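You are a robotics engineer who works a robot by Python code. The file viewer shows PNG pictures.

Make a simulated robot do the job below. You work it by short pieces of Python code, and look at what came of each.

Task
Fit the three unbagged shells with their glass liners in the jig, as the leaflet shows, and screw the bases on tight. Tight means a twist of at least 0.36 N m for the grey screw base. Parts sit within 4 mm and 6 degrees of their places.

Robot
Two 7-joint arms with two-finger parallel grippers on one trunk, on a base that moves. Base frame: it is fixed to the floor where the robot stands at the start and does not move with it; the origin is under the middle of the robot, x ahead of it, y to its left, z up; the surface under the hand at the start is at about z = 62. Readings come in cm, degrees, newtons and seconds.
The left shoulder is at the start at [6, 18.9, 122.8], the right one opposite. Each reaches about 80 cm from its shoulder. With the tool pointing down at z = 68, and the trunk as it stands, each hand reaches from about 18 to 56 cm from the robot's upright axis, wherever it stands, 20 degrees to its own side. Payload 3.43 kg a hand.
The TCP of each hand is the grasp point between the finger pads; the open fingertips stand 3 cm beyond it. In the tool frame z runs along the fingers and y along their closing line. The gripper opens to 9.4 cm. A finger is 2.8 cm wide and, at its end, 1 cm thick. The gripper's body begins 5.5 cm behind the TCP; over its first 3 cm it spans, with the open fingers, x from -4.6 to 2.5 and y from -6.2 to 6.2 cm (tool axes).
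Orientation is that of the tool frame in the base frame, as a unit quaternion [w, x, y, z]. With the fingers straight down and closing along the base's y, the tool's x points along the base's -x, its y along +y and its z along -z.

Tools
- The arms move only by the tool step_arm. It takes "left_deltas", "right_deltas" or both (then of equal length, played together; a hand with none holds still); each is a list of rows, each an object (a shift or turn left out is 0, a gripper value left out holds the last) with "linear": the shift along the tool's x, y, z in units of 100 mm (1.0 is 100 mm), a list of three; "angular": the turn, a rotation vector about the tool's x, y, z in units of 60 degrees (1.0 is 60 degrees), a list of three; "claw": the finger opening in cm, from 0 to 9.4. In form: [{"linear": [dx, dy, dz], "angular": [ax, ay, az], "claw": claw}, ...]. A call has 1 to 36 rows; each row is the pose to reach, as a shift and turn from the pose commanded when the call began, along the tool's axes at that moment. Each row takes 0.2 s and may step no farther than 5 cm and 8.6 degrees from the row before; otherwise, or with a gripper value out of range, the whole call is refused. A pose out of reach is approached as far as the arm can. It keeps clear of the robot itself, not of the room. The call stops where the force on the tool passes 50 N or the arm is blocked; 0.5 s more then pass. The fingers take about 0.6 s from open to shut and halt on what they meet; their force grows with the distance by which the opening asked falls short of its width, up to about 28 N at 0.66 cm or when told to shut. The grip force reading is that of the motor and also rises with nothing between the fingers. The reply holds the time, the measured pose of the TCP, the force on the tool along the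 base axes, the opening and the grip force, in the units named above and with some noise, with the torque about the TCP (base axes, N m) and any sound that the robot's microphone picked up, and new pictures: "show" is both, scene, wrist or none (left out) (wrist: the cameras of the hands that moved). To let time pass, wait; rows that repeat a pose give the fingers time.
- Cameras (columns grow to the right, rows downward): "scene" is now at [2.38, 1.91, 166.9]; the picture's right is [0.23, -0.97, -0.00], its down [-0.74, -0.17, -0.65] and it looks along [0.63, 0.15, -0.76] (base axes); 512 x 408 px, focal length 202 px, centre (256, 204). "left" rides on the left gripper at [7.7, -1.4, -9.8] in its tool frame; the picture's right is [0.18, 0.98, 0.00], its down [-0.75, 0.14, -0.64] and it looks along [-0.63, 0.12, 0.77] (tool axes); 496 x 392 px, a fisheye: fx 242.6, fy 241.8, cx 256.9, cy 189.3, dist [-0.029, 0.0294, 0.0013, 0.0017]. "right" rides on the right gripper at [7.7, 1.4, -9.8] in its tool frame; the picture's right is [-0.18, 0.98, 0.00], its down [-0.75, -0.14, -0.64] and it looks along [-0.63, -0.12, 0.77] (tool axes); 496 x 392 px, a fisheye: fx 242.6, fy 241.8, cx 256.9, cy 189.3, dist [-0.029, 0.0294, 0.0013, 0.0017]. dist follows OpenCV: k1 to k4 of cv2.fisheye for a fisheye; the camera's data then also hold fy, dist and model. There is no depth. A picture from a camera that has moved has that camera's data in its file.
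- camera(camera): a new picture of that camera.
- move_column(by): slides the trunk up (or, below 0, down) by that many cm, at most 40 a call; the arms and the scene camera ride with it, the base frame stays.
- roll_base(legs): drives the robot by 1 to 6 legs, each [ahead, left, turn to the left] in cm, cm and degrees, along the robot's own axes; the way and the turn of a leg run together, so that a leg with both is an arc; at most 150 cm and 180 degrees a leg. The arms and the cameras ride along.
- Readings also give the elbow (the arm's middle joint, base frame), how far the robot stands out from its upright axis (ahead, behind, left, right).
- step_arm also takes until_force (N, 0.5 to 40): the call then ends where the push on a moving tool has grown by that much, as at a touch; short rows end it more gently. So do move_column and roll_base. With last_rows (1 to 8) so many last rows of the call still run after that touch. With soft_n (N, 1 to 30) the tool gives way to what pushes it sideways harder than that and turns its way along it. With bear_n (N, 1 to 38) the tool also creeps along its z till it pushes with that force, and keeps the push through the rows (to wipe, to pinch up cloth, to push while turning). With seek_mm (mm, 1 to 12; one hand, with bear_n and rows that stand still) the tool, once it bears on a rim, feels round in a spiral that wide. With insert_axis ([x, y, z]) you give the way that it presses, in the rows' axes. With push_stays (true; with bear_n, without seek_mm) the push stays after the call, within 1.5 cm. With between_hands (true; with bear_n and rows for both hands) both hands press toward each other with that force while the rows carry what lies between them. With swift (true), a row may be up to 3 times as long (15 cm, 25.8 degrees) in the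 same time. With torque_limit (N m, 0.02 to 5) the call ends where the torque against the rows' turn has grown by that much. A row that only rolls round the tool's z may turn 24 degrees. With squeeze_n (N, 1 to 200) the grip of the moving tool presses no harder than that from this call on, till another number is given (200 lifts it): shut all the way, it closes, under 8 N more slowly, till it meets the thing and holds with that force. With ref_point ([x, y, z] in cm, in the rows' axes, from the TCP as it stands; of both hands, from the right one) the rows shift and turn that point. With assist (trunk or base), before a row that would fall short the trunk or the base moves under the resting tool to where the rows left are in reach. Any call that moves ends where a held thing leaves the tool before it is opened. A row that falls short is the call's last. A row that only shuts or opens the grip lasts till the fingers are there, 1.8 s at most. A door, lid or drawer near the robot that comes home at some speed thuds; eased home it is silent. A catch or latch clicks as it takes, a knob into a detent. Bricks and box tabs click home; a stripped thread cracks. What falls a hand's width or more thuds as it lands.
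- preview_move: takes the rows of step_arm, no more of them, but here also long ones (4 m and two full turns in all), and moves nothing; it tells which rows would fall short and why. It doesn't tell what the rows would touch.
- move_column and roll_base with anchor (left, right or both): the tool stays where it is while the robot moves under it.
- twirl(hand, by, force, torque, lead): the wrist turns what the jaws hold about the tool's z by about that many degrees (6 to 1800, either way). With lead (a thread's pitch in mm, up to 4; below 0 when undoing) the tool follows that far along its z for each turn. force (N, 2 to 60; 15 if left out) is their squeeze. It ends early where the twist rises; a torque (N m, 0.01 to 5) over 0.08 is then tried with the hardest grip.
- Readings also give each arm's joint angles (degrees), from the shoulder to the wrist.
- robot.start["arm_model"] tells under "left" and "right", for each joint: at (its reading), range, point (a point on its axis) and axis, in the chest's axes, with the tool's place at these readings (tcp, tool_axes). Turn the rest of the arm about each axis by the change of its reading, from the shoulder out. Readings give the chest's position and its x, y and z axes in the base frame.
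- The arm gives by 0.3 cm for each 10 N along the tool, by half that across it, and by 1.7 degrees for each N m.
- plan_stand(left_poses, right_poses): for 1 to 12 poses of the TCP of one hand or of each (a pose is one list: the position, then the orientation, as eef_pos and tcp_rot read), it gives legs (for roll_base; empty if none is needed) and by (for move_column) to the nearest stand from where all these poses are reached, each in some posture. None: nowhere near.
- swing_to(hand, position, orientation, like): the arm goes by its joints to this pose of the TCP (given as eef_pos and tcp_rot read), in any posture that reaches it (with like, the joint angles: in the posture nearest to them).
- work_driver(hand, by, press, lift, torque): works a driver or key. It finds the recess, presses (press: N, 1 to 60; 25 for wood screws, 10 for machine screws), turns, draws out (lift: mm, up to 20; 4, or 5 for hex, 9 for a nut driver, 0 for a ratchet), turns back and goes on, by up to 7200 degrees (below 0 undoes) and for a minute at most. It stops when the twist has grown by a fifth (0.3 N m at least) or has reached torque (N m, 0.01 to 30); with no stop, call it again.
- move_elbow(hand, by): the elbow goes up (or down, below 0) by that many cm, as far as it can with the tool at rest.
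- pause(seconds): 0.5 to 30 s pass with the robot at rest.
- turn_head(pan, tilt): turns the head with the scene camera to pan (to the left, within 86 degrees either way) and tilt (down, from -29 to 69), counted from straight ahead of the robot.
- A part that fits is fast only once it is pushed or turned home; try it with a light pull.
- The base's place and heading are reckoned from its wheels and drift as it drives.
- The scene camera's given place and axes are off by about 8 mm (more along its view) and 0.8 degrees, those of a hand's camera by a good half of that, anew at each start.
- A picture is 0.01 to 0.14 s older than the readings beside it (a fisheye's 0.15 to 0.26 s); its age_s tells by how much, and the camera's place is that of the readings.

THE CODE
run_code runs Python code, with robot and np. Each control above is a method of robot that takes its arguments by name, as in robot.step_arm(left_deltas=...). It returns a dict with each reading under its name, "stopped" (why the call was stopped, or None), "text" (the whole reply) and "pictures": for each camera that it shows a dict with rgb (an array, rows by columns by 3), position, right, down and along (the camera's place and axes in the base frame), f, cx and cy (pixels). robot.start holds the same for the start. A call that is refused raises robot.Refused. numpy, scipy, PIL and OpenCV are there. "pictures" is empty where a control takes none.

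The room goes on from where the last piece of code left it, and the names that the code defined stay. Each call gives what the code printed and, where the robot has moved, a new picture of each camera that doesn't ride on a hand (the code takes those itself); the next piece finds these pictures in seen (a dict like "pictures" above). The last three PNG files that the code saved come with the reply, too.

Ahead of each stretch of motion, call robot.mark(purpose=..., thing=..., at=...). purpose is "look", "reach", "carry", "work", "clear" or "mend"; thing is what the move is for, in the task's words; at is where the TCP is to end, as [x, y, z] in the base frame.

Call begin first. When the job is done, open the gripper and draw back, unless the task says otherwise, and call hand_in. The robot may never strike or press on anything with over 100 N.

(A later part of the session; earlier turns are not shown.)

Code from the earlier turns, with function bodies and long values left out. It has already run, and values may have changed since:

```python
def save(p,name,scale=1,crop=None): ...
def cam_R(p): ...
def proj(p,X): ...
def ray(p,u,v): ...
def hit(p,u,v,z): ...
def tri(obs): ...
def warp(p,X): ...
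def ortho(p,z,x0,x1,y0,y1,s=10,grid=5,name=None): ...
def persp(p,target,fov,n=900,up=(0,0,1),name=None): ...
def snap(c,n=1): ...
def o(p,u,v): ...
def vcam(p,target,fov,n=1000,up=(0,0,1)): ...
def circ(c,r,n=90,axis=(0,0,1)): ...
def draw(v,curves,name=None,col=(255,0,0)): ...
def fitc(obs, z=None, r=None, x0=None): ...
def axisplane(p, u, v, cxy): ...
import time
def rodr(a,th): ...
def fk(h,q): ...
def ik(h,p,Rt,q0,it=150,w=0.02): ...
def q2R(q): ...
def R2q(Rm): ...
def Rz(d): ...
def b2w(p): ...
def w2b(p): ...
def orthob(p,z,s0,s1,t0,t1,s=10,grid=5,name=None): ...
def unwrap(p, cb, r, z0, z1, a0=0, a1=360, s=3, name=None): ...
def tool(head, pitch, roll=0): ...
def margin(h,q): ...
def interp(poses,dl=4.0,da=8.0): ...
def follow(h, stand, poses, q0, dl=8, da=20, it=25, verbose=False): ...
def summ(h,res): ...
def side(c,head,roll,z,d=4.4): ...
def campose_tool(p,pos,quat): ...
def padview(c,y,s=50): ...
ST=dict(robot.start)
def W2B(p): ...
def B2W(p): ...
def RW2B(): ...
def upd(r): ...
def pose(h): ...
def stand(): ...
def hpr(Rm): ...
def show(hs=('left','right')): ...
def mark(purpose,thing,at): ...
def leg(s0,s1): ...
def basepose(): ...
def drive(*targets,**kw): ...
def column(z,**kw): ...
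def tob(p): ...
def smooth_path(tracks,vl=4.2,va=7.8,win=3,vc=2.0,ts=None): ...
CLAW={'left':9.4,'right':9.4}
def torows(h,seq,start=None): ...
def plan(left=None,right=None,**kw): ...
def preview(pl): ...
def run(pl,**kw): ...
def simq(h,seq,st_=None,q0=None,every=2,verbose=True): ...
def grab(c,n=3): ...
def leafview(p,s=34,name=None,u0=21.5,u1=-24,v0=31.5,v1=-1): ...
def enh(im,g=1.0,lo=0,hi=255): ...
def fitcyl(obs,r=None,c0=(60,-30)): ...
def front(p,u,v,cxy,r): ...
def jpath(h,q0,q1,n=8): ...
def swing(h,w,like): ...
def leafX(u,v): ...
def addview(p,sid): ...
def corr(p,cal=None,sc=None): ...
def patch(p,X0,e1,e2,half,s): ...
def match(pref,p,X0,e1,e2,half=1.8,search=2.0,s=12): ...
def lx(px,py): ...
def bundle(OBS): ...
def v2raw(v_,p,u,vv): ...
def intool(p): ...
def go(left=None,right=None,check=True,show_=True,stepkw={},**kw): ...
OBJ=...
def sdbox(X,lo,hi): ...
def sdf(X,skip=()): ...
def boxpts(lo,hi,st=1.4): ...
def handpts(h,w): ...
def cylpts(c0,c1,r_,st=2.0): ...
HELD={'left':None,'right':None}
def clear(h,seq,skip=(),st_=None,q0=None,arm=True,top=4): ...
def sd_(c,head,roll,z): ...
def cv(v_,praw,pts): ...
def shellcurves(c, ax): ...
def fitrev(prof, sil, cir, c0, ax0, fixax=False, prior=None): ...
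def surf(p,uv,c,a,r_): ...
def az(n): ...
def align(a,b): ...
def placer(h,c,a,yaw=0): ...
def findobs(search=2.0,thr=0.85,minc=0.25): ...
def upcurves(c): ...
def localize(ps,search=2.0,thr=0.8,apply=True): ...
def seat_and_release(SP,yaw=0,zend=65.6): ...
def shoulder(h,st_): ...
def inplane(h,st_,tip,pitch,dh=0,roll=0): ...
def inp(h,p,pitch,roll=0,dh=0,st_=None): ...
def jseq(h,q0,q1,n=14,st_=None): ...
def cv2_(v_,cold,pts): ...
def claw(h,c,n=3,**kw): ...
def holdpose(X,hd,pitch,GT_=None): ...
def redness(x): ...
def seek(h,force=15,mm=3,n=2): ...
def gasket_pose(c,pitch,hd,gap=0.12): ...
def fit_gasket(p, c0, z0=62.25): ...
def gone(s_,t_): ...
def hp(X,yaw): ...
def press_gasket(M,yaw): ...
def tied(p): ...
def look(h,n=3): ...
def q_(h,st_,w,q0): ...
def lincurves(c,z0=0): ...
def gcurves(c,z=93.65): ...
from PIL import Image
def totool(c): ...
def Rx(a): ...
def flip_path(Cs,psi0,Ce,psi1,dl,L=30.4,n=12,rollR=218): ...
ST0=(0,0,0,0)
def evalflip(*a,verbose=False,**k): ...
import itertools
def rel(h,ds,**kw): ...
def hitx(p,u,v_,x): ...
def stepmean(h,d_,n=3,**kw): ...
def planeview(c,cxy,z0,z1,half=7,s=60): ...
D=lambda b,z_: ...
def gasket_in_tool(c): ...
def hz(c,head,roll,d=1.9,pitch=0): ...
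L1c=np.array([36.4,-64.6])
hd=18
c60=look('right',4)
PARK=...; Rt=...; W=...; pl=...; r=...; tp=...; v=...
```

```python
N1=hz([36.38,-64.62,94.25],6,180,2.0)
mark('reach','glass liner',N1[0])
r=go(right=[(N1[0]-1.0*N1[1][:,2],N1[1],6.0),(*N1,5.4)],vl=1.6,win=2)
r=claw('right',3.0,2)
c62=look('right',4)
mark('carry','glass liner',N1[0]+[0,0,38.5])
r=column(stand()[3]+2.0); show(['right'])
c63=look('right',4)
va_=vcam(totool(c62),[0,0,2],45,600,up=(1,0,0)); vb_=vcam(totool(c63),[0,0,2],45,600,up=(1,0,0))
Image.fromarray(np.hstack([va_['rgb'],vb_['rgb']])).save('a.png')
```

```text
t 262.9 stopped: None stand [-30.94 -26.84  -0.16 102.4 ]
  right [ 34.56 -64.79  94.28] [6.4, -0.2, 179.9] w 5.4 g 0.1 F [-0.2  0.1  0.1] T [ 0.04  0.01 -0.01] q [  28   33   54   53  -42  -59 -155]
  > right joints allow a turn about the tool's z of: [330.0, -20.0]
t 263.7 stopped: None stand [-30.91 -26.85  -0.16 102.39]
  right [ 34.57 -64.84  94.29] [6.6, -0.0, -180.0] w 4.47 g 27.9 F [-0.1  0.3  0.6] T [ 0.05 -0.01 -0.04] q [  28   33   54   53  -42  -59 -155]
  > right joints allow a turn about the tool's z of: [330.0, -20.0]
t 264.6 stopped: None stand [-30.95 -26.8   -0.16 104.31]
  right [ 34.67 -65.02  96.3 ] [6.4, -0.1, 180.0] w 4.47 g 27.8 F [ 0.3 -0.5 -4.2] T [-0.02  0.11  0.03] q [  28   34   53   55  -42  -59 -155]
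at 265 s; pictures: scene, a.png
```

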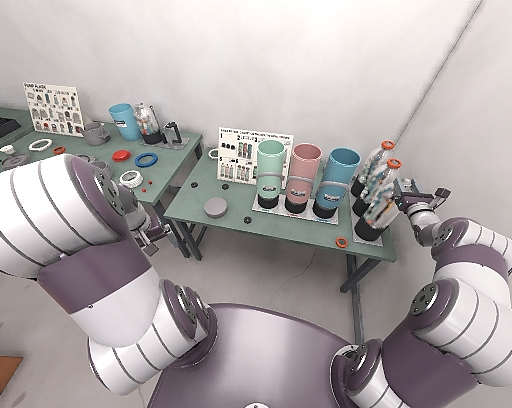

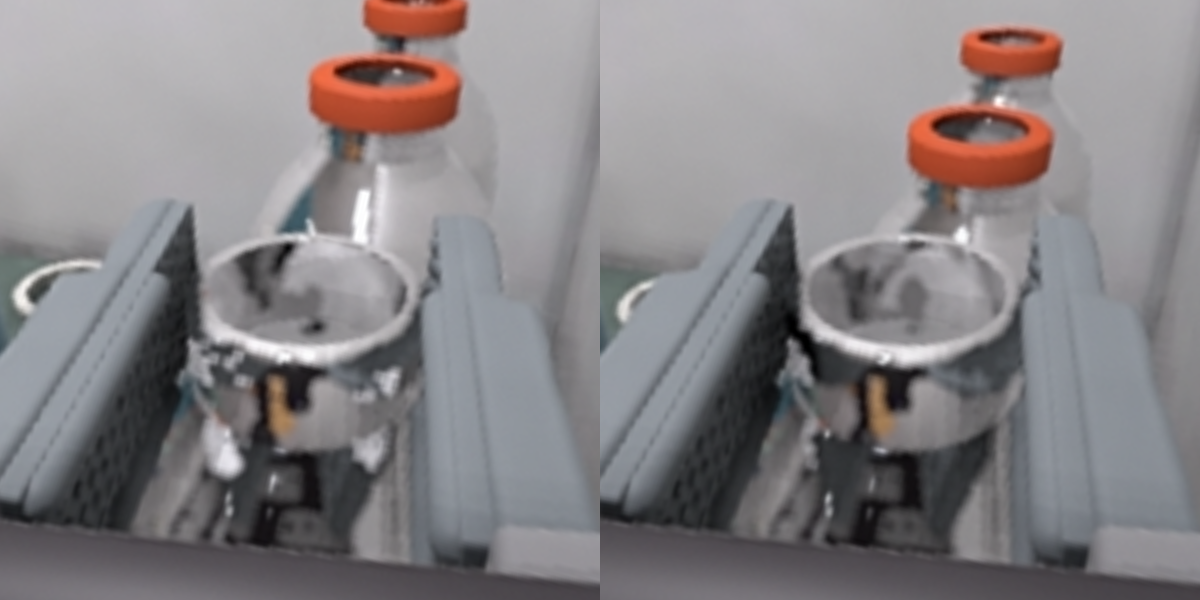

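```python
r=column(140.5); show()
OBJ.pop('liner1',None)
def C2B(p,Rm=None,st_=None):
    st_=st_ or stand(); Rr=Rz(st_[2]); q=np.array([st_[0],st_[1],st_[3]])+Rr@np.array(p,float)
    return q if Rm is None else (q,Rr@Rm)
print(evalflip((63,-5,-17),-3,(63,2,-17),-25,22,verbose=True))
Rs_,Ls_=flip_path((63,-5,-17),-3,(63,2,-17),-25,22,rollR=180)
pre=(Ls_[0][0]-7*Ls_[0][1][:,2]-[0,0,2.5],Ls_[0][1])
qpre,e1_,e2_=ik('left',pre[0],pre[1],[-40,100,20,40,55,-70,-30]); print(qpre.round(),e1_,e2_)
sq=jseq('left',np.array(ST['left_joint angles']),qpre)
for s_ in sq: print(s_[0].round(),hpr(s_[1]))
```

```text
t 269.5 stopped: None stand [-30.79 -26.93  -0.16 140.49]
  left [ -8.28  10.81 131.04] [45.0, 89.7, 0.0] w 9.41 g 0.0 F [0.5 0.6 0.2] T [-0.01  0.   -0.02] q [ 49 -14  33 120   0  41  -4]
  right [ 34.54 -64.93 132.31] [6.4, -0.2, 179.7] w 4.47 g 27.5 F [-0.6  0.9 -4.2] T [ 0.    0.13 -0.02] q [  28   34   53   55  -42  -59 -156]
0 [61. -5. -2.] [ -23   26   30   96   29  -65 -155] 0.0 elb [ 26. -10.  20.] wr [41. -4. -2.]
2 [ 60. -11.  -4.] [ -17   25   33  100   25  -70 -121] 0.0 elb [ 27. -13.  20.] wr [40. -9. -4.]
4 [ 59. -15.  -9.] [-13  30  39  98  23 -78 -87] 0.0 elb [ 29. -14.  16.] wr [ 39. -12.  -9.]
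6 [ 57. -16. -17.] [-14  41  45  88  28 -85 -55] 0.0 elb [ 32. -12.  10.] wr [ 38. -11. -17.]
8 [ 57. -12. -25.] [-22  56  47  71  40 -85 -26] 0.0 elb [32. -8.  2.] wr [ 38.  -6. -25.]
10 [ 58.  -6. -30.] [-32  74  40  49  54 -80  -5] 0.0 elb [30. -4. -5.] wr [ 39.   2. -30.]
12 [ 61.   3. -32.] [-40 101  14  27  69 -75   3] 0.0 elb [ 28.  -1. -13.] wr [ 43.  11. -32.]
0 [ 61.  -6. -32.] [-41 102   7  36  65 -74 -31] 0.0 elb [ 28.  -0. -12.] wr [ 42. -12. -32.]
2 [ 62.   3. -31.] [-29  94  18  49  41 -86 -41] 0.0 elb [ 32.   5. -10.] wr [ 42.  -1. -34.]
4 [ 63.  10. -25.] [-13  83  26  58  14 -96 -61] 0.0 elb [35. 12. -6.] wr [ 44.  10. -32.]
6 [ 65.  14. -18.] [ -1  69  31  64 -12 -97 -86] 0.0 elb [36. 18. -0.] wr [ 46.  18. -25.]
8 [ 65.  13. -10.] [   5   53   34   69  -32  -89 -109] 0.0 elb [35. 21.  7.] wr [ 48.  23. -17.]
10 [64.  9. -4.] [   5   39   37   73  -45  -78 -130] 0.0 elb [32. 21. 13.] wr [49. 22. -8.]
12 [62.  3. -2.] [  -1   25   41   77  -53  -65 -151] 0.0 elb [29. 19. 18.] wr [48. 18. -2.]
[np.float64(0.0), 17, 65, 17, np.float64(0.0), 17, 65, 14]
[-49. 101.  11.  41.  70. -80. -26.] 4.1516997457763135e-14 4.700094374490421e-14
[ -8.  11. 131.] (np.float64(45.1), np.float64(89.8), np.float64(-0.0))
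[ -0.  12. 130.] (np.float64(21.5), np.float64(81.0), np.float64(-18.8))
[  8.  12. 129.] (np.float64(19.5), np.float64(72.6), np.float64(-16.6))
[ 16.  10. 128.] (np.float64(17.6), np.float64(64.4), np.float64(-14.9))
[ 23.   8. 127.] (np.float64(16.1), np.float64(56.6), np.float64(-13.3))
[ 29.   3. 125.] (np.float64(15.0), np.float64(49.2), np.float64(-11.9))
[ 34.  -2. 123.] (np.float64(14.3), np.float64(42.2), np.float64(-10.5))
[ 37.  -7. 121.] (np.float64(14.1), np.float64(35.5), np.float64(-9.2))
[ 39. -13. 119.] (np.float64(14.2), np.float64(29.1), np.float64(-7.8))
[ 39. -19. 116.] (np.float64(14.7), np.float64(23.0), np.float64(-6.4))
[ 37. -24. 113.] (np.float64(15.5), np.float64(17.1), np.float64(-4.9))
[ 34. -29. 111.] (np.float64(16.4), np.float64(11.4), np.float64(-3.3))
[ 29. -33. 108.] (np.float64(17.6), np.float64(5.7), np.float64(-1.7))
[ 24. -35. 106.] (np.float64(18.8), np.float64(0.0), np.float64(-0.0))
at 270 s; pictures: scene
```

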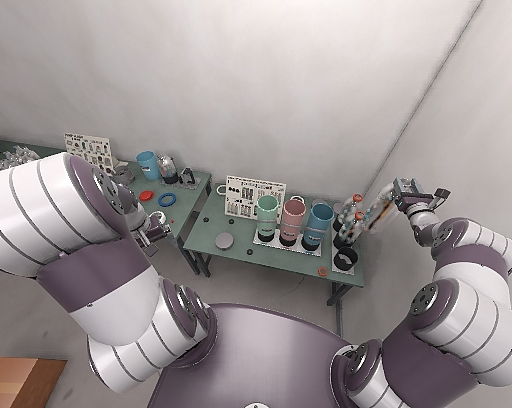

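```python
def flip2(Cs,psi0,Ce,psi1,dl,th0,L=32.0,n=12):
    Rs_,Ls_=[],[]
    for u in np.linspace(0,1,n+1):
        A=Rz(psi0+(psi1-psi0)*u)@Rx(th0+(180-th0)*u); C=np.array(Cs)*(1-u)+np.array(Ce)*u
        Rs_.append((C+A@[-1.9,0,L/2],A@tool(0,0,180)))
        Ls_.append((C+A@(Rz(dl)@[-2.0,0,-L/2]),A@tool(dl,0,0)))
    return Rs_,Ls_
def evalflip2(*a,verbose=False,**k):
    Rs_,Ls_=flip2(*a,**k); out=[]
    for h,seq,q0 in (('right',Rs_,[0,30,40,90,0,-70,-160]),('left',Ls_,[-30,90,20,50,40,-80,-40])):
        q=ik(h,seq[0][0],seq[0][1],q0,it=50)[0]
        res=simq(h,seq,ST0,q,verbose=verbose,every=2)
        Q=np.array([r_[0] for r_ in res])
        out+= [round(float(max(r_[1]+r_[2] for r_ in res)),1),round(min(margin(h,q_) for q_ in Q)),round(np.abs(Q[:,5]).min()),round(np.abs(np.diff(Q,axis=0)).max())]
    return out
res_=[]; t0=time.time()
for zc,y0,y1,p0,p1,dl in itertools.product([-15],[-8,0],[0,6],[8,16],[-20,-30],[5,15,25]):
    e_=evalflip2((62,y0,zc),p0,(62,y1,zc),p1,dl,20,n=8)
    res_.append(((zc,y0,y1,p0,p1,dl),e_))
    if time.time()-t0>55: break
for r_ in sorted(res_,key=lambda r_:-min(r_[1][1],r_[1][5])+5*(r_[1][0]+r_[1][4]))[:14]: print(r_)
```

```text
((-15, -8, 0, 16, -30, 15), [0.0, 21, 62, 20, 0.0, 16, 64, 24])
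((-15, -8, 0, 8, -30, 15), [0.0, 14, 63, 20, 0.0, 18, 63, 20])
((-15, 0, 0, 16, -30, 15), [0.0, 14, 61, 20, 0.0, 15, 63, 21])
((-15, 0, 6, 16, -20, 15), [0.0, 14, 61, 19, 0.0, 13, 63, 20])
((-15, -8, 6, 8, -20, 15), [0.0, 14, 63, 20, 0.0, 12, 64, 19])
((-15, -8, 6, 16, -20, 15), [0.0, 21, 62, 20, 0.0, 12, 64, 24])
((-15, -8, 0, 8, -20, 15), [0.0, 14, 63, 20, 0.0, 8, 61, 19])
((-15, -8, 0, 8, -30, 5), [0.0, 14, 63, 20, 0.0, 8, 60, 18])
((-15, -8, 0, 16, -30, 5), [0.0, 21, 62, 20, 0.0, 8, 61, 19])
((-15, 0, 0, 8, -20, 15), [0.0, 8, 63, 22, 0.0, 9, 60, 19])
((-15, 0, 0, 8, -20, 25), [0.0, 8, 63, 22, 0.0, 8, 63, 21])
((-15, 0, 0, 8, -30, 5), [0.0, 8, 63, 21, 0.0, 9, 59, 19])
((-15, 0, 0, 8, -30, 15), [0.0, 8, 63, 21, 0.0, 18, 62, 19])
((-15, 0, 0, 8, -30, 25), [0.0, 8, 63, 21, 0.0, 10, 67, 23])
at 270 s; pictures: none, as the robot has not moved
```

```python
FL=((62,-8,-15),14,(62,0,-15),-30,15,20)
print(evalflip2(*FL,verbose=True))
Rs_,Ls_=flip2(*FL)
pl0,Rl0=Ls_[0]
pre=(pl0-7*Rl0[:,2]+2.5*Rl0[:,0],Rl0)
qpre,e1_,e2_=ik('left',pre[0],pre[1],[-40,100,20,40,55,-70,-30]); print(qpre.round(),e1_,e2_)
sq=jseq('left',np.array(ST['left_joint angles']),qpre)
clear('left',sq,arm=False); print(C2B(*pre)[0].round(1),hpr(C2B(*pre)[1]))
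print('right start',C2B(*Rs_[0])[0].round(1),hpr(C2B(*Rs_[0])[1]))
```

```text
0 [ 61. -14.   0.] [   0   19   34   99  -16  -62 -153] 0.0 elb [ 26. -19.  22.] wr [ 42. -19.   0.]
2 [ 61. -18.  -4.] [   3   24   35   99  -11  -68 -129] 0.0 elb [ 28. -20.  20.] wr [ 41. -21.  -4.]
4 [ 60. -21. -10.] [   3   32   40   96   -2  -78 -106] 0.0 elb [ 30. -20.  15.] wr [ 39. -20. -10.]
6 [ 58. -19. -18.] [ -4  42  46  88  12 -86 -81] 0.0 elb [ 32. -17.   9.] wr [ 38. -16. -18.]
8 [ 57. -15. -25.] [-17  55  48  74  33 -87 -55] 0.0 elb [ 32. -11.   2.] wr [ 37.  -9. -25.]
10 [ 57.  -7. -29.] [-31  71  42  54  54 -82 -38] 0.0 elb [30. -4. -4.] wr [ 39.   1. -29.]
12 [ 60.   1. -31.] [-39  95  18  31  73 -78 -34] 0.0 elb [ 28.  -1. -11.] wr [ 43.  11. -31.]
0 [ 59.  -4. -30.] [-43 102   7  37  71 -83 -52] 0.0 elb [ 28.  -1. -12.] wr [ 41. -13. -32.]
2 [ 59.   4. -26.] [-31  80  25  63  47 -92 -55] 0.0 elb [32.  3. -5.] wr [ 40.  -2. -30.]
4 [ 60.  10. -20.] [-17  65  32  77  20 -98 -75] 0.0 elb [34. 10.  1.] wr [ 40.   9. -25.]
6 [ 62.  12. -13.] [ -5  51  34  83  -5 -94 -99] 0.0 elb [34. 16.  8.] wr [ 43.  16. -18.]
8 [64. 11. -6.] [   0   40   33   86  -24  -82 -119] 0.0 elb [32. 19. 14.] wr [ 45.  19. -10.]
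10 [63.  6. -1.] [  -1   31   31   86  -38  -71 -135] 0.0 elb [30. 19. 18.] wr [47. 18. -3.]
12 [61.  1.  1.] [  -4   23   33   87  -47  -63 -154] 0.0 elb [27. 17. 21.] wr [46. 16.  1.]
[0.0, 19, 62, 15, 0.0, 17, 63, 15]
[-50. 104.   9.  38.  78. -89. -48.] 3.692088357856443e-14 5.1601769989205877e-14
left clearance [(10.8, 'hand', 'pink', 12), (11.9, 'hand', 'blue', 12), (15.3, 'hand', 'mint', 11), (19.1, 'wrist', 'pink', 11)]
[ 21.8 -33.2 107.3] (np.float64(28.0), np.float64(-5.1), np.float64(19.4))
right start [ 30.6 -40.9 140.5] (np.float64(13.8), np.float64(-0.0), np.float64(-160.0))
at 270 s; pictures: none, as the robot has not moved
```

```python
preB=C2B(*pre)
mark('reach','glass liner',preB[0])
r=swing('left',preB,qpre); show()
RS0=C2B(*Rs_[0])
tp,Rt=pose('right')
HELD['right']=None
W=[((tp+RS0[0])/2+[0,0,1.0],tool(10,0,186)),RS0]
pl=plan(right=W,vl=2.6,va=3,win=4)
for row in pl['right'][::2]: print(row[0].round(1),'pip',(row[0]+row[1]@[-31.5,0,1.9]).round(1))
print(robot.preview_move(right_deltas=torows('right',pl['right']))['text'])
```

```text
Traceback (most recent call last):
  File "code134", line 3, in <module>
    r=swing('left',preB,qpre); show()
  File "code22", line 7, in swing
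    return upd(robot.swing_to(hand=h,position=[float(x) for x in B2W(w[0])],orientation=R2q(RW2B().T@w[1]),like=[float(x) for x in like]))
               ~~~~~~~~~~~~~~^^^^^^^^^^^^^^^^^^^^^^^^^^^^^^^^^^^^^^^^^^^^^^^^^^^^^^^^^^^^^^^^^^^^^^^^^^^^^^^^^^^^^^^^^^^^^^^^^^^^^^^^^^^^
Refused: it found no way there; nothing moved
at 270 s; pictures: scene
```

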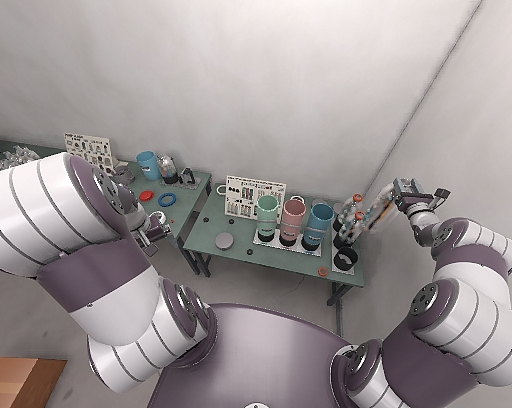

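```python
def maxdev(sq):
    P_=np.array([s_[0] for s_ in sq]); a_,b_=P_[0],P_[-1]; d_=(b_-a_)/np.linalg.norm(b_-a_)
    return np.linalg.norm(np.cross(P_-a_,d_),axis=1).max().round(1), (P_[:,2].min()-min(a_[2],b_[2])).round(1)
for p_,h_,pt_ in [((55,16,-22),20,10),((54,10,-26),22,5),((52,20,-20),20,25)]:
    Rm=tool(h_,pt_,8); q_1,e1_,e2_=ik('left',np.array(p_,float),Rm,[-10,60,40,70,20,-70,-10])
    print(p_,q_1.round(),round(e1_+e2_,1),maxdev(jseq('left',np.array(ST['left_joint angles']),q_1)))
```

```text
(55, 16, -22) [-18.  41.  51.  84.  39. -76. -11.] 0.0 (np.float64(10.8), np.float64(0.0))
(54, 10, -26) [-30.  52.  53.  68.  52. -81. -13.] 0.0 (np.float64(14.7), np.float64(0.0))
(52, 20, -20) [-10.  29.  43. 104.  31. -62. -10.] 0.0 (np.float64(7.1), np.float64(0.0))
at 270 s; pictures: none, as the robot has not moved
```

```python
Rm=tool(22,5,8); q_1=ik('left',np.array([54,10,-26.]),Rm,[-10,60,40,70,20,-70,-10])[0]
mark('reach','glass liner',preB[0])
r=swing('left',C2B((54,10,-26),Rm),q_1); show()
RS0=C2B(*Rs_[0]); preB=C2B(*pre)
tp,Rt=pose('right'); tl,Rl=pose('left')
WR=[((tp+RS0[0])/2+[0,0,1.0],tool(10,0,186)),RS0]
WL=[((tl+preB[0])/2+[-1,0,-1.5],tool(25,0,14),6),(*preB,3.0)]
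pl=plan(right=WR,left=WL,vl=2.6,va=3,win=4)
for row,rl in list(zip(pl['right'],pl['left']))[::2]: print(row[0].round(1),'pip',(row[0]+row[1]@[-31.5,0,1.9]).round(1),'left',rl[0].round(1))
print(robot.preview_move(right_deltas=torows('right',pl['right']),left_deltas=torows('left',pl['left']))['text'])
```

```text
t 272.8 stopped: None stand [-30.75 -27.03  -0.17 138.67]
  left [ 23.13 -17.08 114.45] [21.7, 5.0, 8.2] w 9.41 g 0.0 F [-0.5  0.2 -0.1] T [ 0.01 -0.    0.05] q [-30  50  50  74  52 -81 -13]
  right [ 34.55 -65.03 132.33] [6.1, -0.1, 179.8] w 4.47 g 28.4 F [ 0.   0.  -3.7] T [0.01 0.09 0.  ] q [  28   32   48   61  -42  -59 -156]
[ 34.5 -64.7 132.5] pip [ 36.4 -64.5 101. ] left [ 23.1 -17.3 114.3]
[ 34.1 -62.3 133.3] pip [ 35.9 -61.4 101.8] left [ 22.7 -18.9 113.1]
[ 33.4 -57.9 134.8] pip [ 35.  -55.7 103.4] left [ 22.1 -21.9 110.9]
[ 32.6 -53.1 136.3] pip [ 33.8 -49.1 105. ] left [ 21.7 -25.1 108.8]
[ 31.9 -48.3 137.4] pip [ 32.4 -41.8 106.5] left [ 21.6 -28.4 107.3]
[ 31.1 -43.8 138.2] pip [ 30.9 -34.5 108. ] left [ 21.7 -31.4 106.2]
[ 30.8 -41.3 138.6] pip [ 30.1 -30.7 109. ] left [ 21.8 -33.  105.6]
every row is in reach
at 273 s; pictures: scene
```

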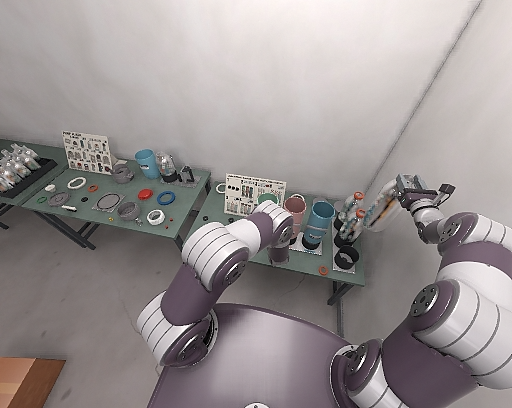

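```python
mark('carry','glass liner',RS0[0])
r=run(pl); show()
cl1=look('left',6); cr1=look('right',4)
tp,Rt=pose('right'); pipg=tp+Rt@[-31,0,1.9]
Image.fromarray(cl1['rgb'].astype('uint8')).resize((992,784),Image.LANCZOS).save('a.png')
v=vcam(cl1,pipg,30,900); draw(v,[np.array([tp+Rt@[-x_,0,1.9] for x_ in np.arange(25,34,0.5)])],'b.png')
vb_=vcam(totool(cr1),[0,0,2],45,600,up=(1,0,0)); Image.fromarray(np.hstack([va_['rgb'],vb_['rgb']])).save('c.png')
```

```text
t 276.7 stopped: None stand [-30.77 -26.85  -0.16 138.62]
  left [ 22.14 -33.32 105.57] [28.0, -5.1, 19.1] w 3.01 g 0.1 F [ 0.3 -0.   0. ] T [-0.02 -0.05  0.  ] q [-50 102  16  30  78 -88 -50]
  right [ 30.5  -40.8  138.86] [14.0, -0.1, -160.2] w 4.47 g 28.5 F [ 0.5 -0.2 -4.1] T [-0.25  0.01  0.02] q [   0    5   56   84  -17  -56 -151]
  > left joints allow a turn about the tool's z of: [90.0, 0.0] / right joints allow a turn about the tool's z of: [320.0, -20.0]
at 277 s; pictures: scene, a.png, b.png, c.png
```

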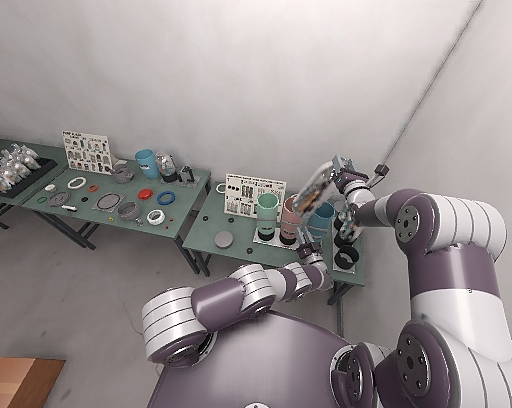

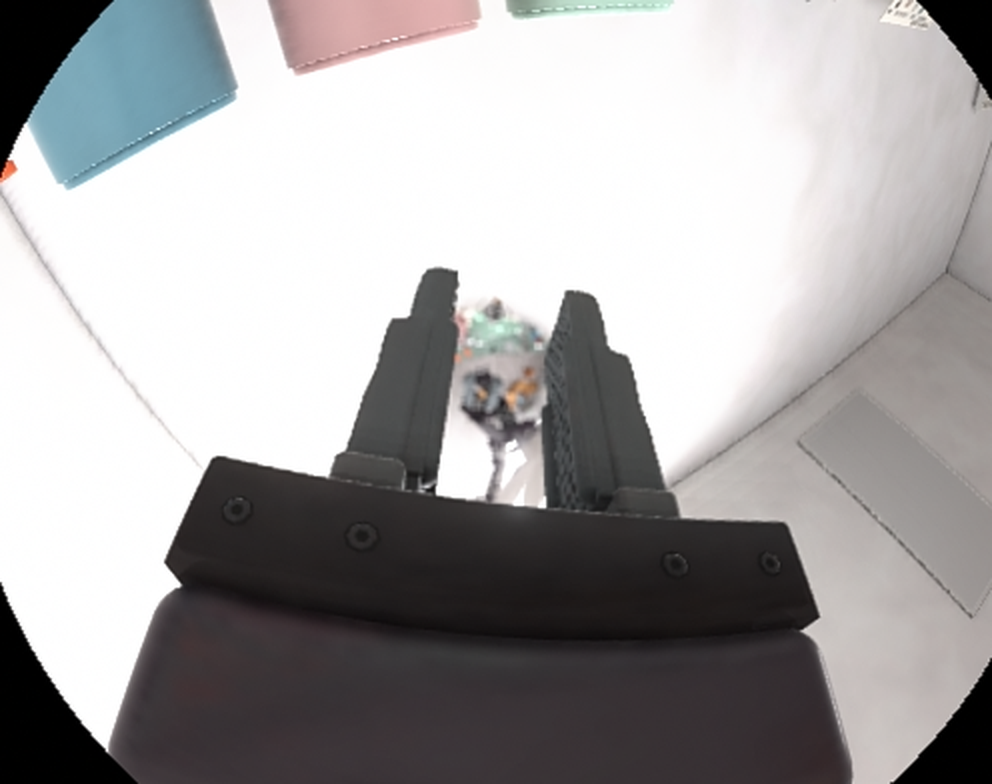

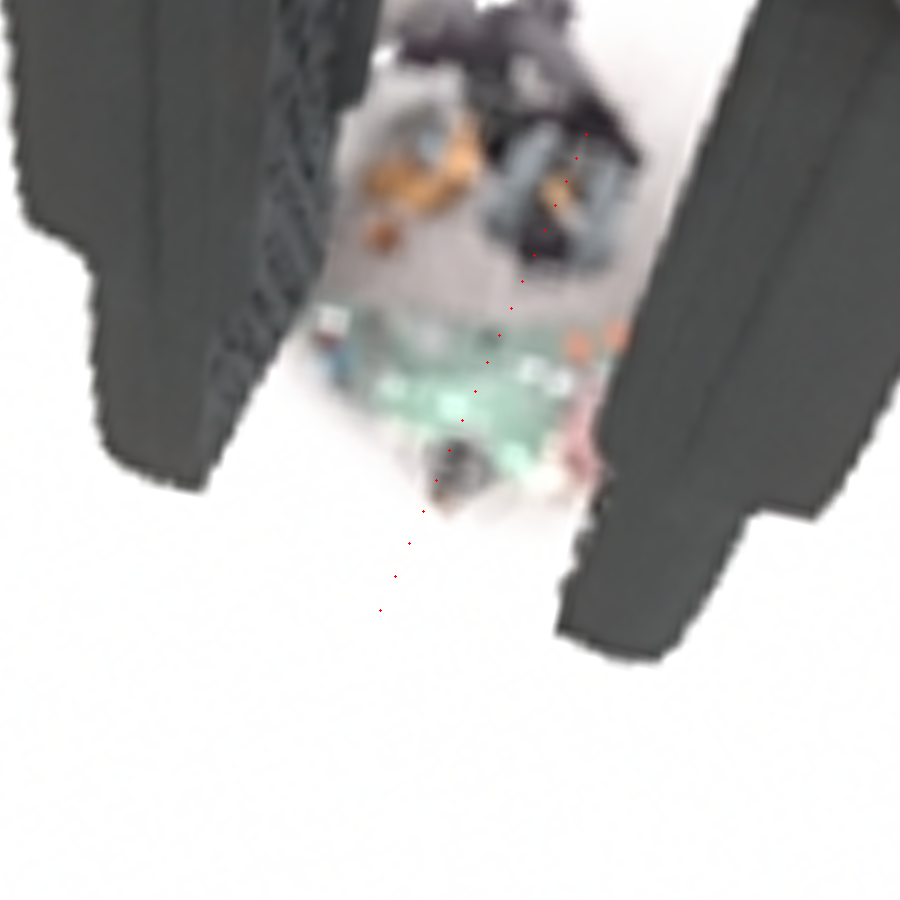

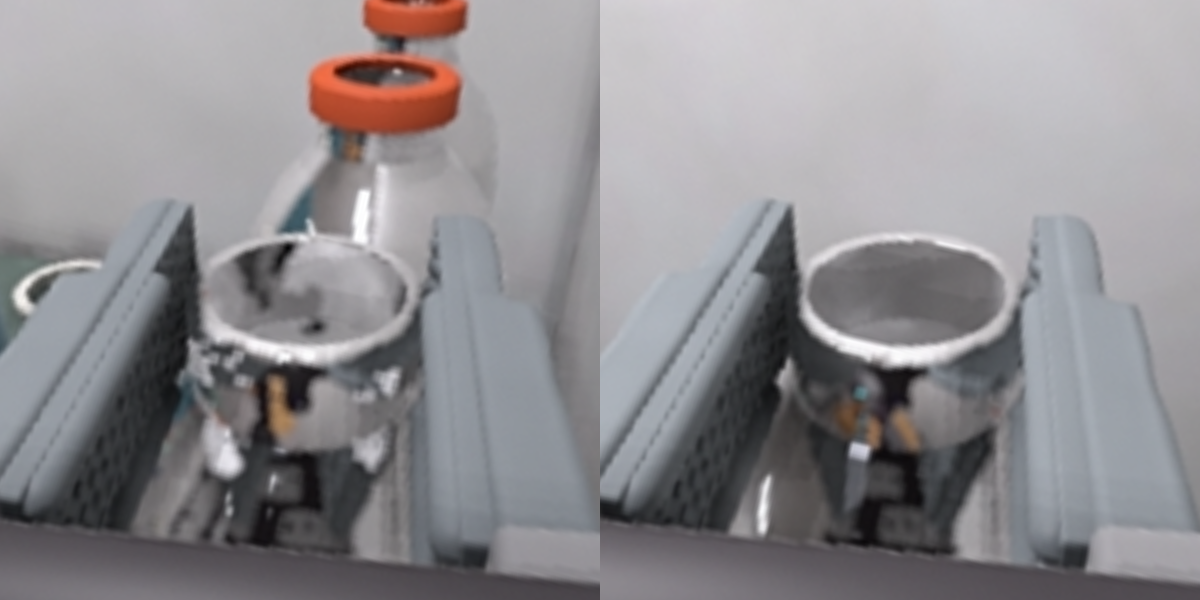

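```python
def toolrel(h,ds,**kw):
    rows=[]
    for d_ in ds:
        row={'linear':[float(x)/10 for x in d_[:3]]}
        if len(d_)>3: row['claw']=float(d_[3]); CLAW[h]=d_[3]
        rows.append(row)
    r=upd(robot.step_arm(**{h+'_deltas':rows},**kw)); show([h]); return r
tp,Rt=pose('right'); tl,Rl=pose('left')
ax_=Rt[:,0]; o_=np.array(cl1['position']); d_=ray(v,447,508)
A_=np.array([d_,ax_,np.cross(d_,ax_)]).T; sol=np.linalg.solve(A_,tp+Rt@[0,0,1.9]-o_); tip=o_+sol[0]*d_
print('sol',sol,'tip in left tool',Rl.T@(tip-tl),'axis in left tool',Rl.T@ax_)
TIP1=(cl1,ray(v,447,508))
# preview the flip from here with the robot's own solver
Rs_,Ls_=flip2(*FL,n=24)
seqR=[(*C2B(*w),None) for w in Rs_]; seqL=[(*C2B(*w),None) for w in Ls_]
print(robot.preview_move(right_deltas=torows('right',seqR),left_deltas=torows('left',seqL))['text'])
```

```text
sol [21.24156527 31.81881336 -0.30649192] tip in left tool [-2.64459883  0.06214487  8.67493979] axis in left tool [-9.99998871e-01 -9.51819906e-04 -1.16247847e-03]
every row is in reach
at 277 s; pictures: scene
```

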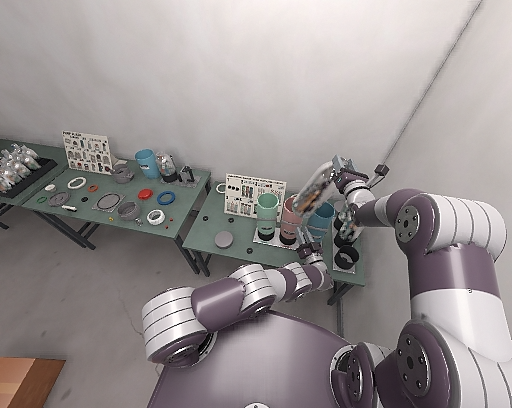

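```python
mark('reach','glass liner',tl+Rl@[-2.15,0,6.8])
r=toolrel('left',[(-0.1,0,1.0),(-0.35,0,3.0),(-0.7,0.05,5.2),(-0.9,0.05,6.4),(-0.9,0.05,6.7)])
cl2=look('left',8); t2=totool(cl2)
v=vcam(t2,[-2.2,0,2],26,900,up=(-1,0,0)); 
w2=ST['left_width']/2
draw(v,[np.array([[x_,y_,z_] for z_ in np.arange(0,3.01,0.25)]) for x_ in(-1.35,1.35) for y_ in(-w2,w2)],'a.png')
draw(vcam(t2,[-3,0,2],60,900,up=(-1,0,0)),[],'b.png')
```

```text
t 278.1 stopped: None stand [-30.73 -26.84  -0.16 138.62]
  left [ 28.05 -30.35 107.04] [28.2, -5.2, 19.1] w 3.01 g 0.0 F [ 0.1 -0.   0.2] T [ 0.01 -0.03 -0.01] q [-42 104  12  28  72 -83 -54]
  > left joints allow a turn about the tool's z of: [120.0, -90.0]
at 278 s; pictures: scene, a.png, b.png
```

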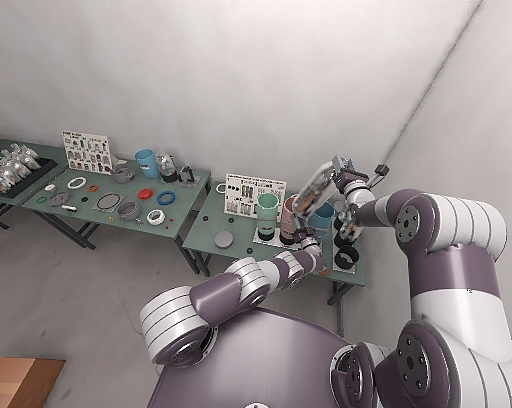

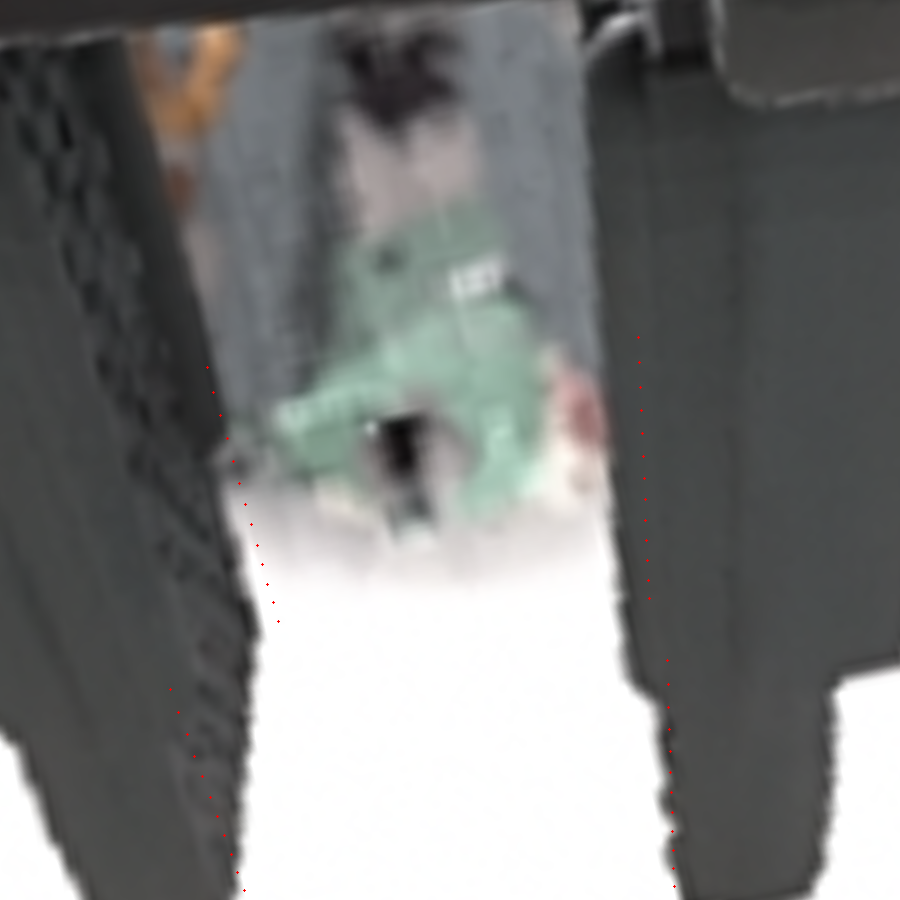

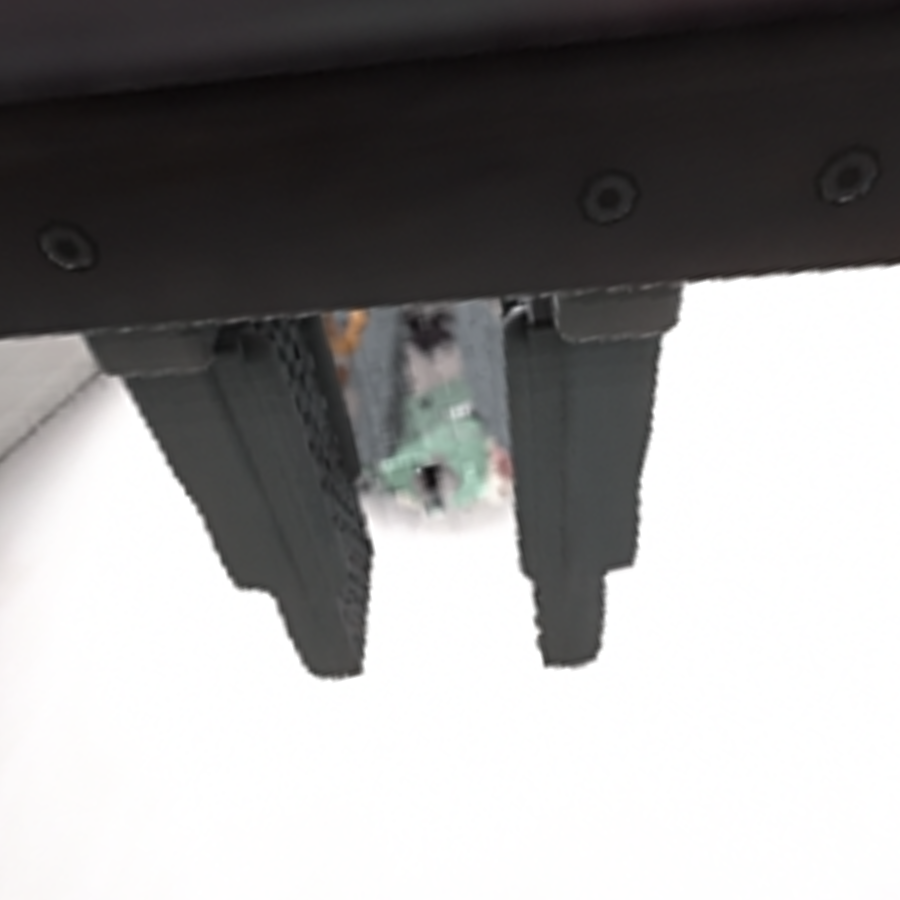

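```python
def trir(obs):
    A_=np.zeros((3,3)); b_=np.zeros(3)
    for o_,d_ in obs:
        M_=np.eye(3)-np.outer(d_,d_); A_+=M_; b_+=M_@o_
    return np.linalg.solve(A_,b_)
tl,Rl=cl2['tcp']
o1=Rl.T@(np.array(TIP1[0]['position'])-tl); d1=Rl.T@TIP1[1]
print('tip',trir([(o1,d1),(np.array(v['position']),ray(v,414,538))]).round(2))
for x_ in(-2.0,-2.3,-2.6,-2.9): print(x_,'base centre',hitx(v,419,460,x_),'l/r',hitx(v,362,465,x_),hitx(v,476,455,x_))
print('pad far corners seen',hitx(v,259,636,-1.35),hitx(v,240,895,1.35),hitx(v,680,897,1.35))
tp,Rt=pose('right'); print('axis pt',Rl.T@(tp+Rt@[-31,0,1.9]-tl))
vv=vcam(t2,[-2.3,0,2],9,900,up=(-1,0,0)); vv['rgb']=enh(vv['rgb'],1.8); draw(vv,[],'a.png')
```

```text
tip [-2.53  0.23  3.4 ]
-2.0 base centre [-2.    0.23  1.87] l/r [-2.    0.68  1.89] [-2.   -0.22  1.86]
-2.3 base centre [-2.3   0.27  2.22] l/r [-2.3   0.74  2.23] [-2.3 -0.2  2.2]
-2.6 base centre [-2.6   0.31  2.56] l/r [-2.6   0.79  2.58] [-2.6  -0.17  2.54]
-2.9 base centre [-2.9   0.35  2.9 ] l/r [-2.9   0.85  2.92] [-2.9  -0.14  2.89]
pad far corners seen [-1.35  1.7   3.19] [1.35 1.55 2.57] [ 1.35 -1.55  2.92]
axis pt [-2.5873705   0.14941097  1.9389575 ]
at 278 s; pictures: a.png
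```

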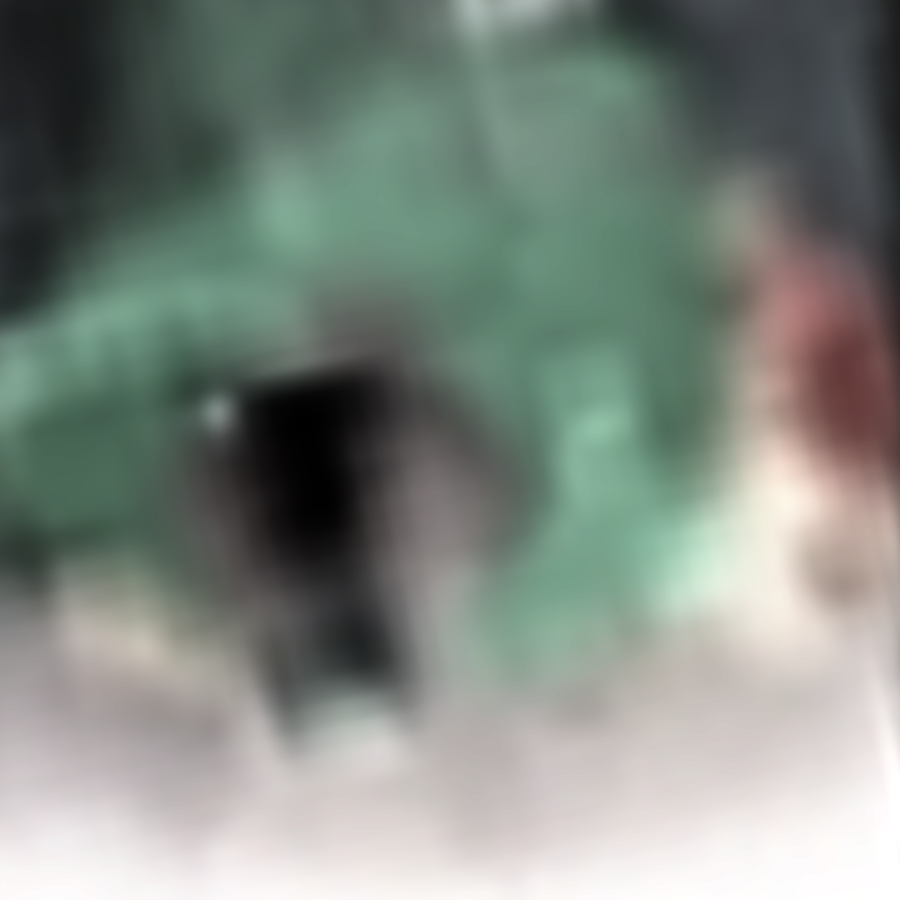

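```python
r=toolrel('left',[(-x_,0,0.0,max(2.0,3.0-2*x_)) for x_ in np.arange(0.2,2.41,0.2)],until_force=2.5)
cl3=look('left',8); t3=totool(cl3); tl3,Rl3=cl3['tcp']; print('moved',Rl.T@(tl3-tl))
v=vcam(t3,[-1.2,0,2],20,900,up=(-1,0,0)); v['rgb']=enh(v['rgb'],1.2)
w2=ST['left_width']/2
draw(v,[np.array([[x_,y_,z_] for z_ in np.arange(0,3.01,0.25)]) for x_ in(-1.35,1.35) for y_ in(-w2,w2)],'a.png'); show()
```

```text
t 280.5 stopped: stopped in row 9 (left hand): the force on the tool changed by as much as was asked; the commanded pose now lies on the row's line, as far along as the tool got stand [-30.72 -26.83  -0.16 138.62]
  left [ 27.98 -30.77 108.27] [28.0, -4.9, 19.3] w 2.0 g 0.0 F [-0.2  0.7 -1.1] T [ 0.01 -0.   -0.02] q [-43 100  14  30  72 -83 -54]
  > left joints allow a turn about the tool's z of: [120.0, -230.0] / stopped in row 9 (left hand): the force on the tool changed by as much as was asked; the commanded pose now lies on the row's line, as far along as the tool got
moved [-1.29352831  0.07885088 -0.1482129 ]
t 280.5 stopped: stopped in row 9 (left hand): the force on the tool changed by as much as was asked; the commanded pose now lies on the row's line, as far along as the tool got stand [-30.72 -26.83  -0.16 138.62]
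  left [ 27.98 -30.77 108.27] [28.0, -4.9, 19.3] w 2.0 g 0.0 F [-0.2  0.7 -1.1] T [ 0.01 -0.   -0.02] q [-43 100  14  30  72 -83 -54]
  right [ 30.54 -40.83 138.9 ] [14.4, -0.3, -160.0] w 4.47 g 27.9 F [ 0.8 -0.7 -2.9] T [-0.23  0.02  0.  ] q [   0    5   56   84  -17  -56 -151]
  > left joints allow a turn about the tool's z of: [120.0, -230.0] / stopped in row 9 (left hand): the force on the tool changed by as much as was asked; the commanded pose now lies on the row's line, as far along as the tool got
at 280 s; pictures: scene, a.png
```

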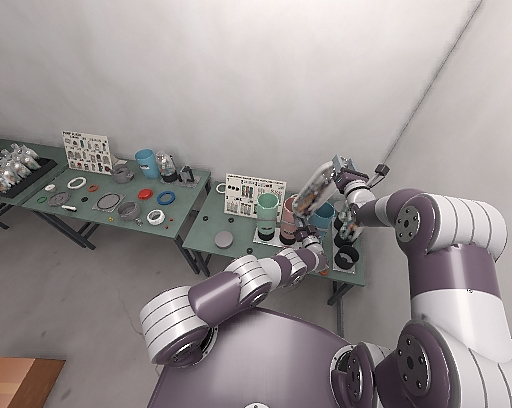

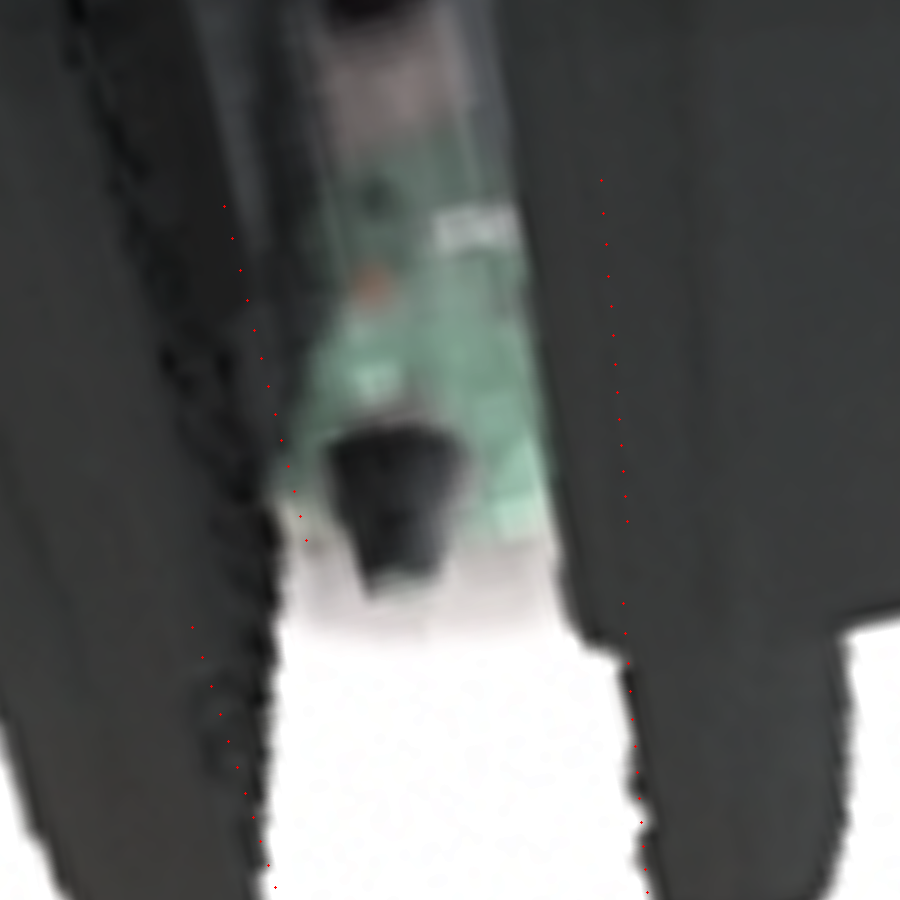

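```python
r=toolrel('left',[(0.03,0,0.3,2.0),(0.03,0,0.55,1.7),(0.03,0,0.55,0.0),(0.03,0,0.55,0.0),(0.03,0,0.55,0.0)],squeeze_n=12)
print(ST['left_mean force'],ST['right_wrist_force'])
def pipview(name=None,n=6):
    c_=look('left',n); v_=vcam(totool(c_),[-1.0,0,2],16,600,up=(-1,0,0)); v_['rgb']=enh(v_['rgb'],0.7)
    if name: draw(v_,[],name)
    return v_
pv0=pipview('a.png')
```

```text
t 282.2 stopped: None stand [-30.74 -26.85  -0.16 138.62]
  left [ 28.31 -30.65 108.38] [28.2, -5.0, 19.1] w 0.92 g 15.4 F [ 0.4 -0.1  0. ] T [ 0.01 -0.01  0.04] q [-42 101  13  29  71 -83 -54]
  > left joints allow a turn about the tool's z of: [120.0, -230.0]
[-0.06, 0.34, 0.15] [1.2, 0.2, -3.7]
at 282 s; pictures: scene, a.png
```

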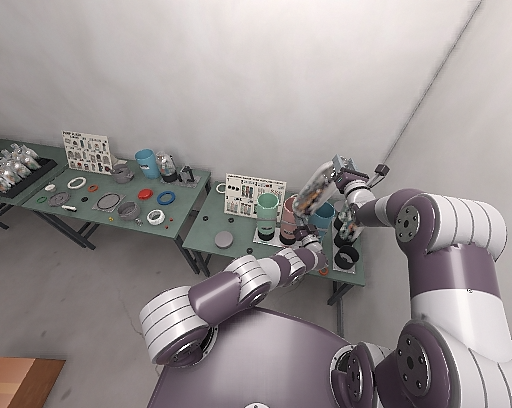

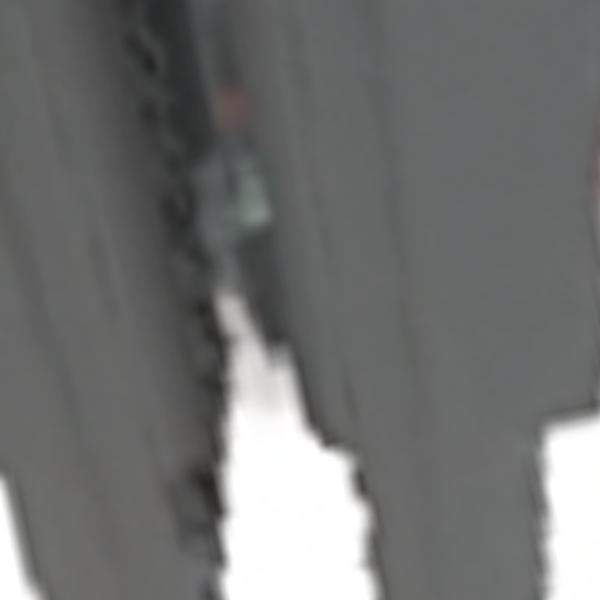

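```python
tl0,Rl0=pose('left'); moved=0
for i in range(8):
    r=upd(robot.step_arm(left_deltas=[{'linear':[0.015,0,0]}]*3)); moved+=0.15
    Fl=Rl0.T@(RW2B()@np.array(r['left_mean force']))
    print(round(moved,2),Fl.round(2),'w',r['left_width'],'g',r['left_grasp_force'],'right',r['right_mean force'],r['right_width'],r['stopped'],[l for l in r['text'].split('\n') if 'heard' in l])
    if Fl[0]<-7 or r['left_width']<0.88 or r['stopped']: break
pv1=pipview(); Image.fromarray(np.hstack([pv0['rgb'],pv1['rgb']])).save('a.png')
```

```text
0.15 [-1.59  0.67 -0.26] w 0.92 g 15.0 right [-0.12, 0.08, -5.31] 4.47 None []
0.3 [-1.56  0.08 -0.07] w 0.73 g 10.3 right [-0.14, -0.06, -6.18] 4.47 None []
at 284 s; pictures: scene, a.png
```

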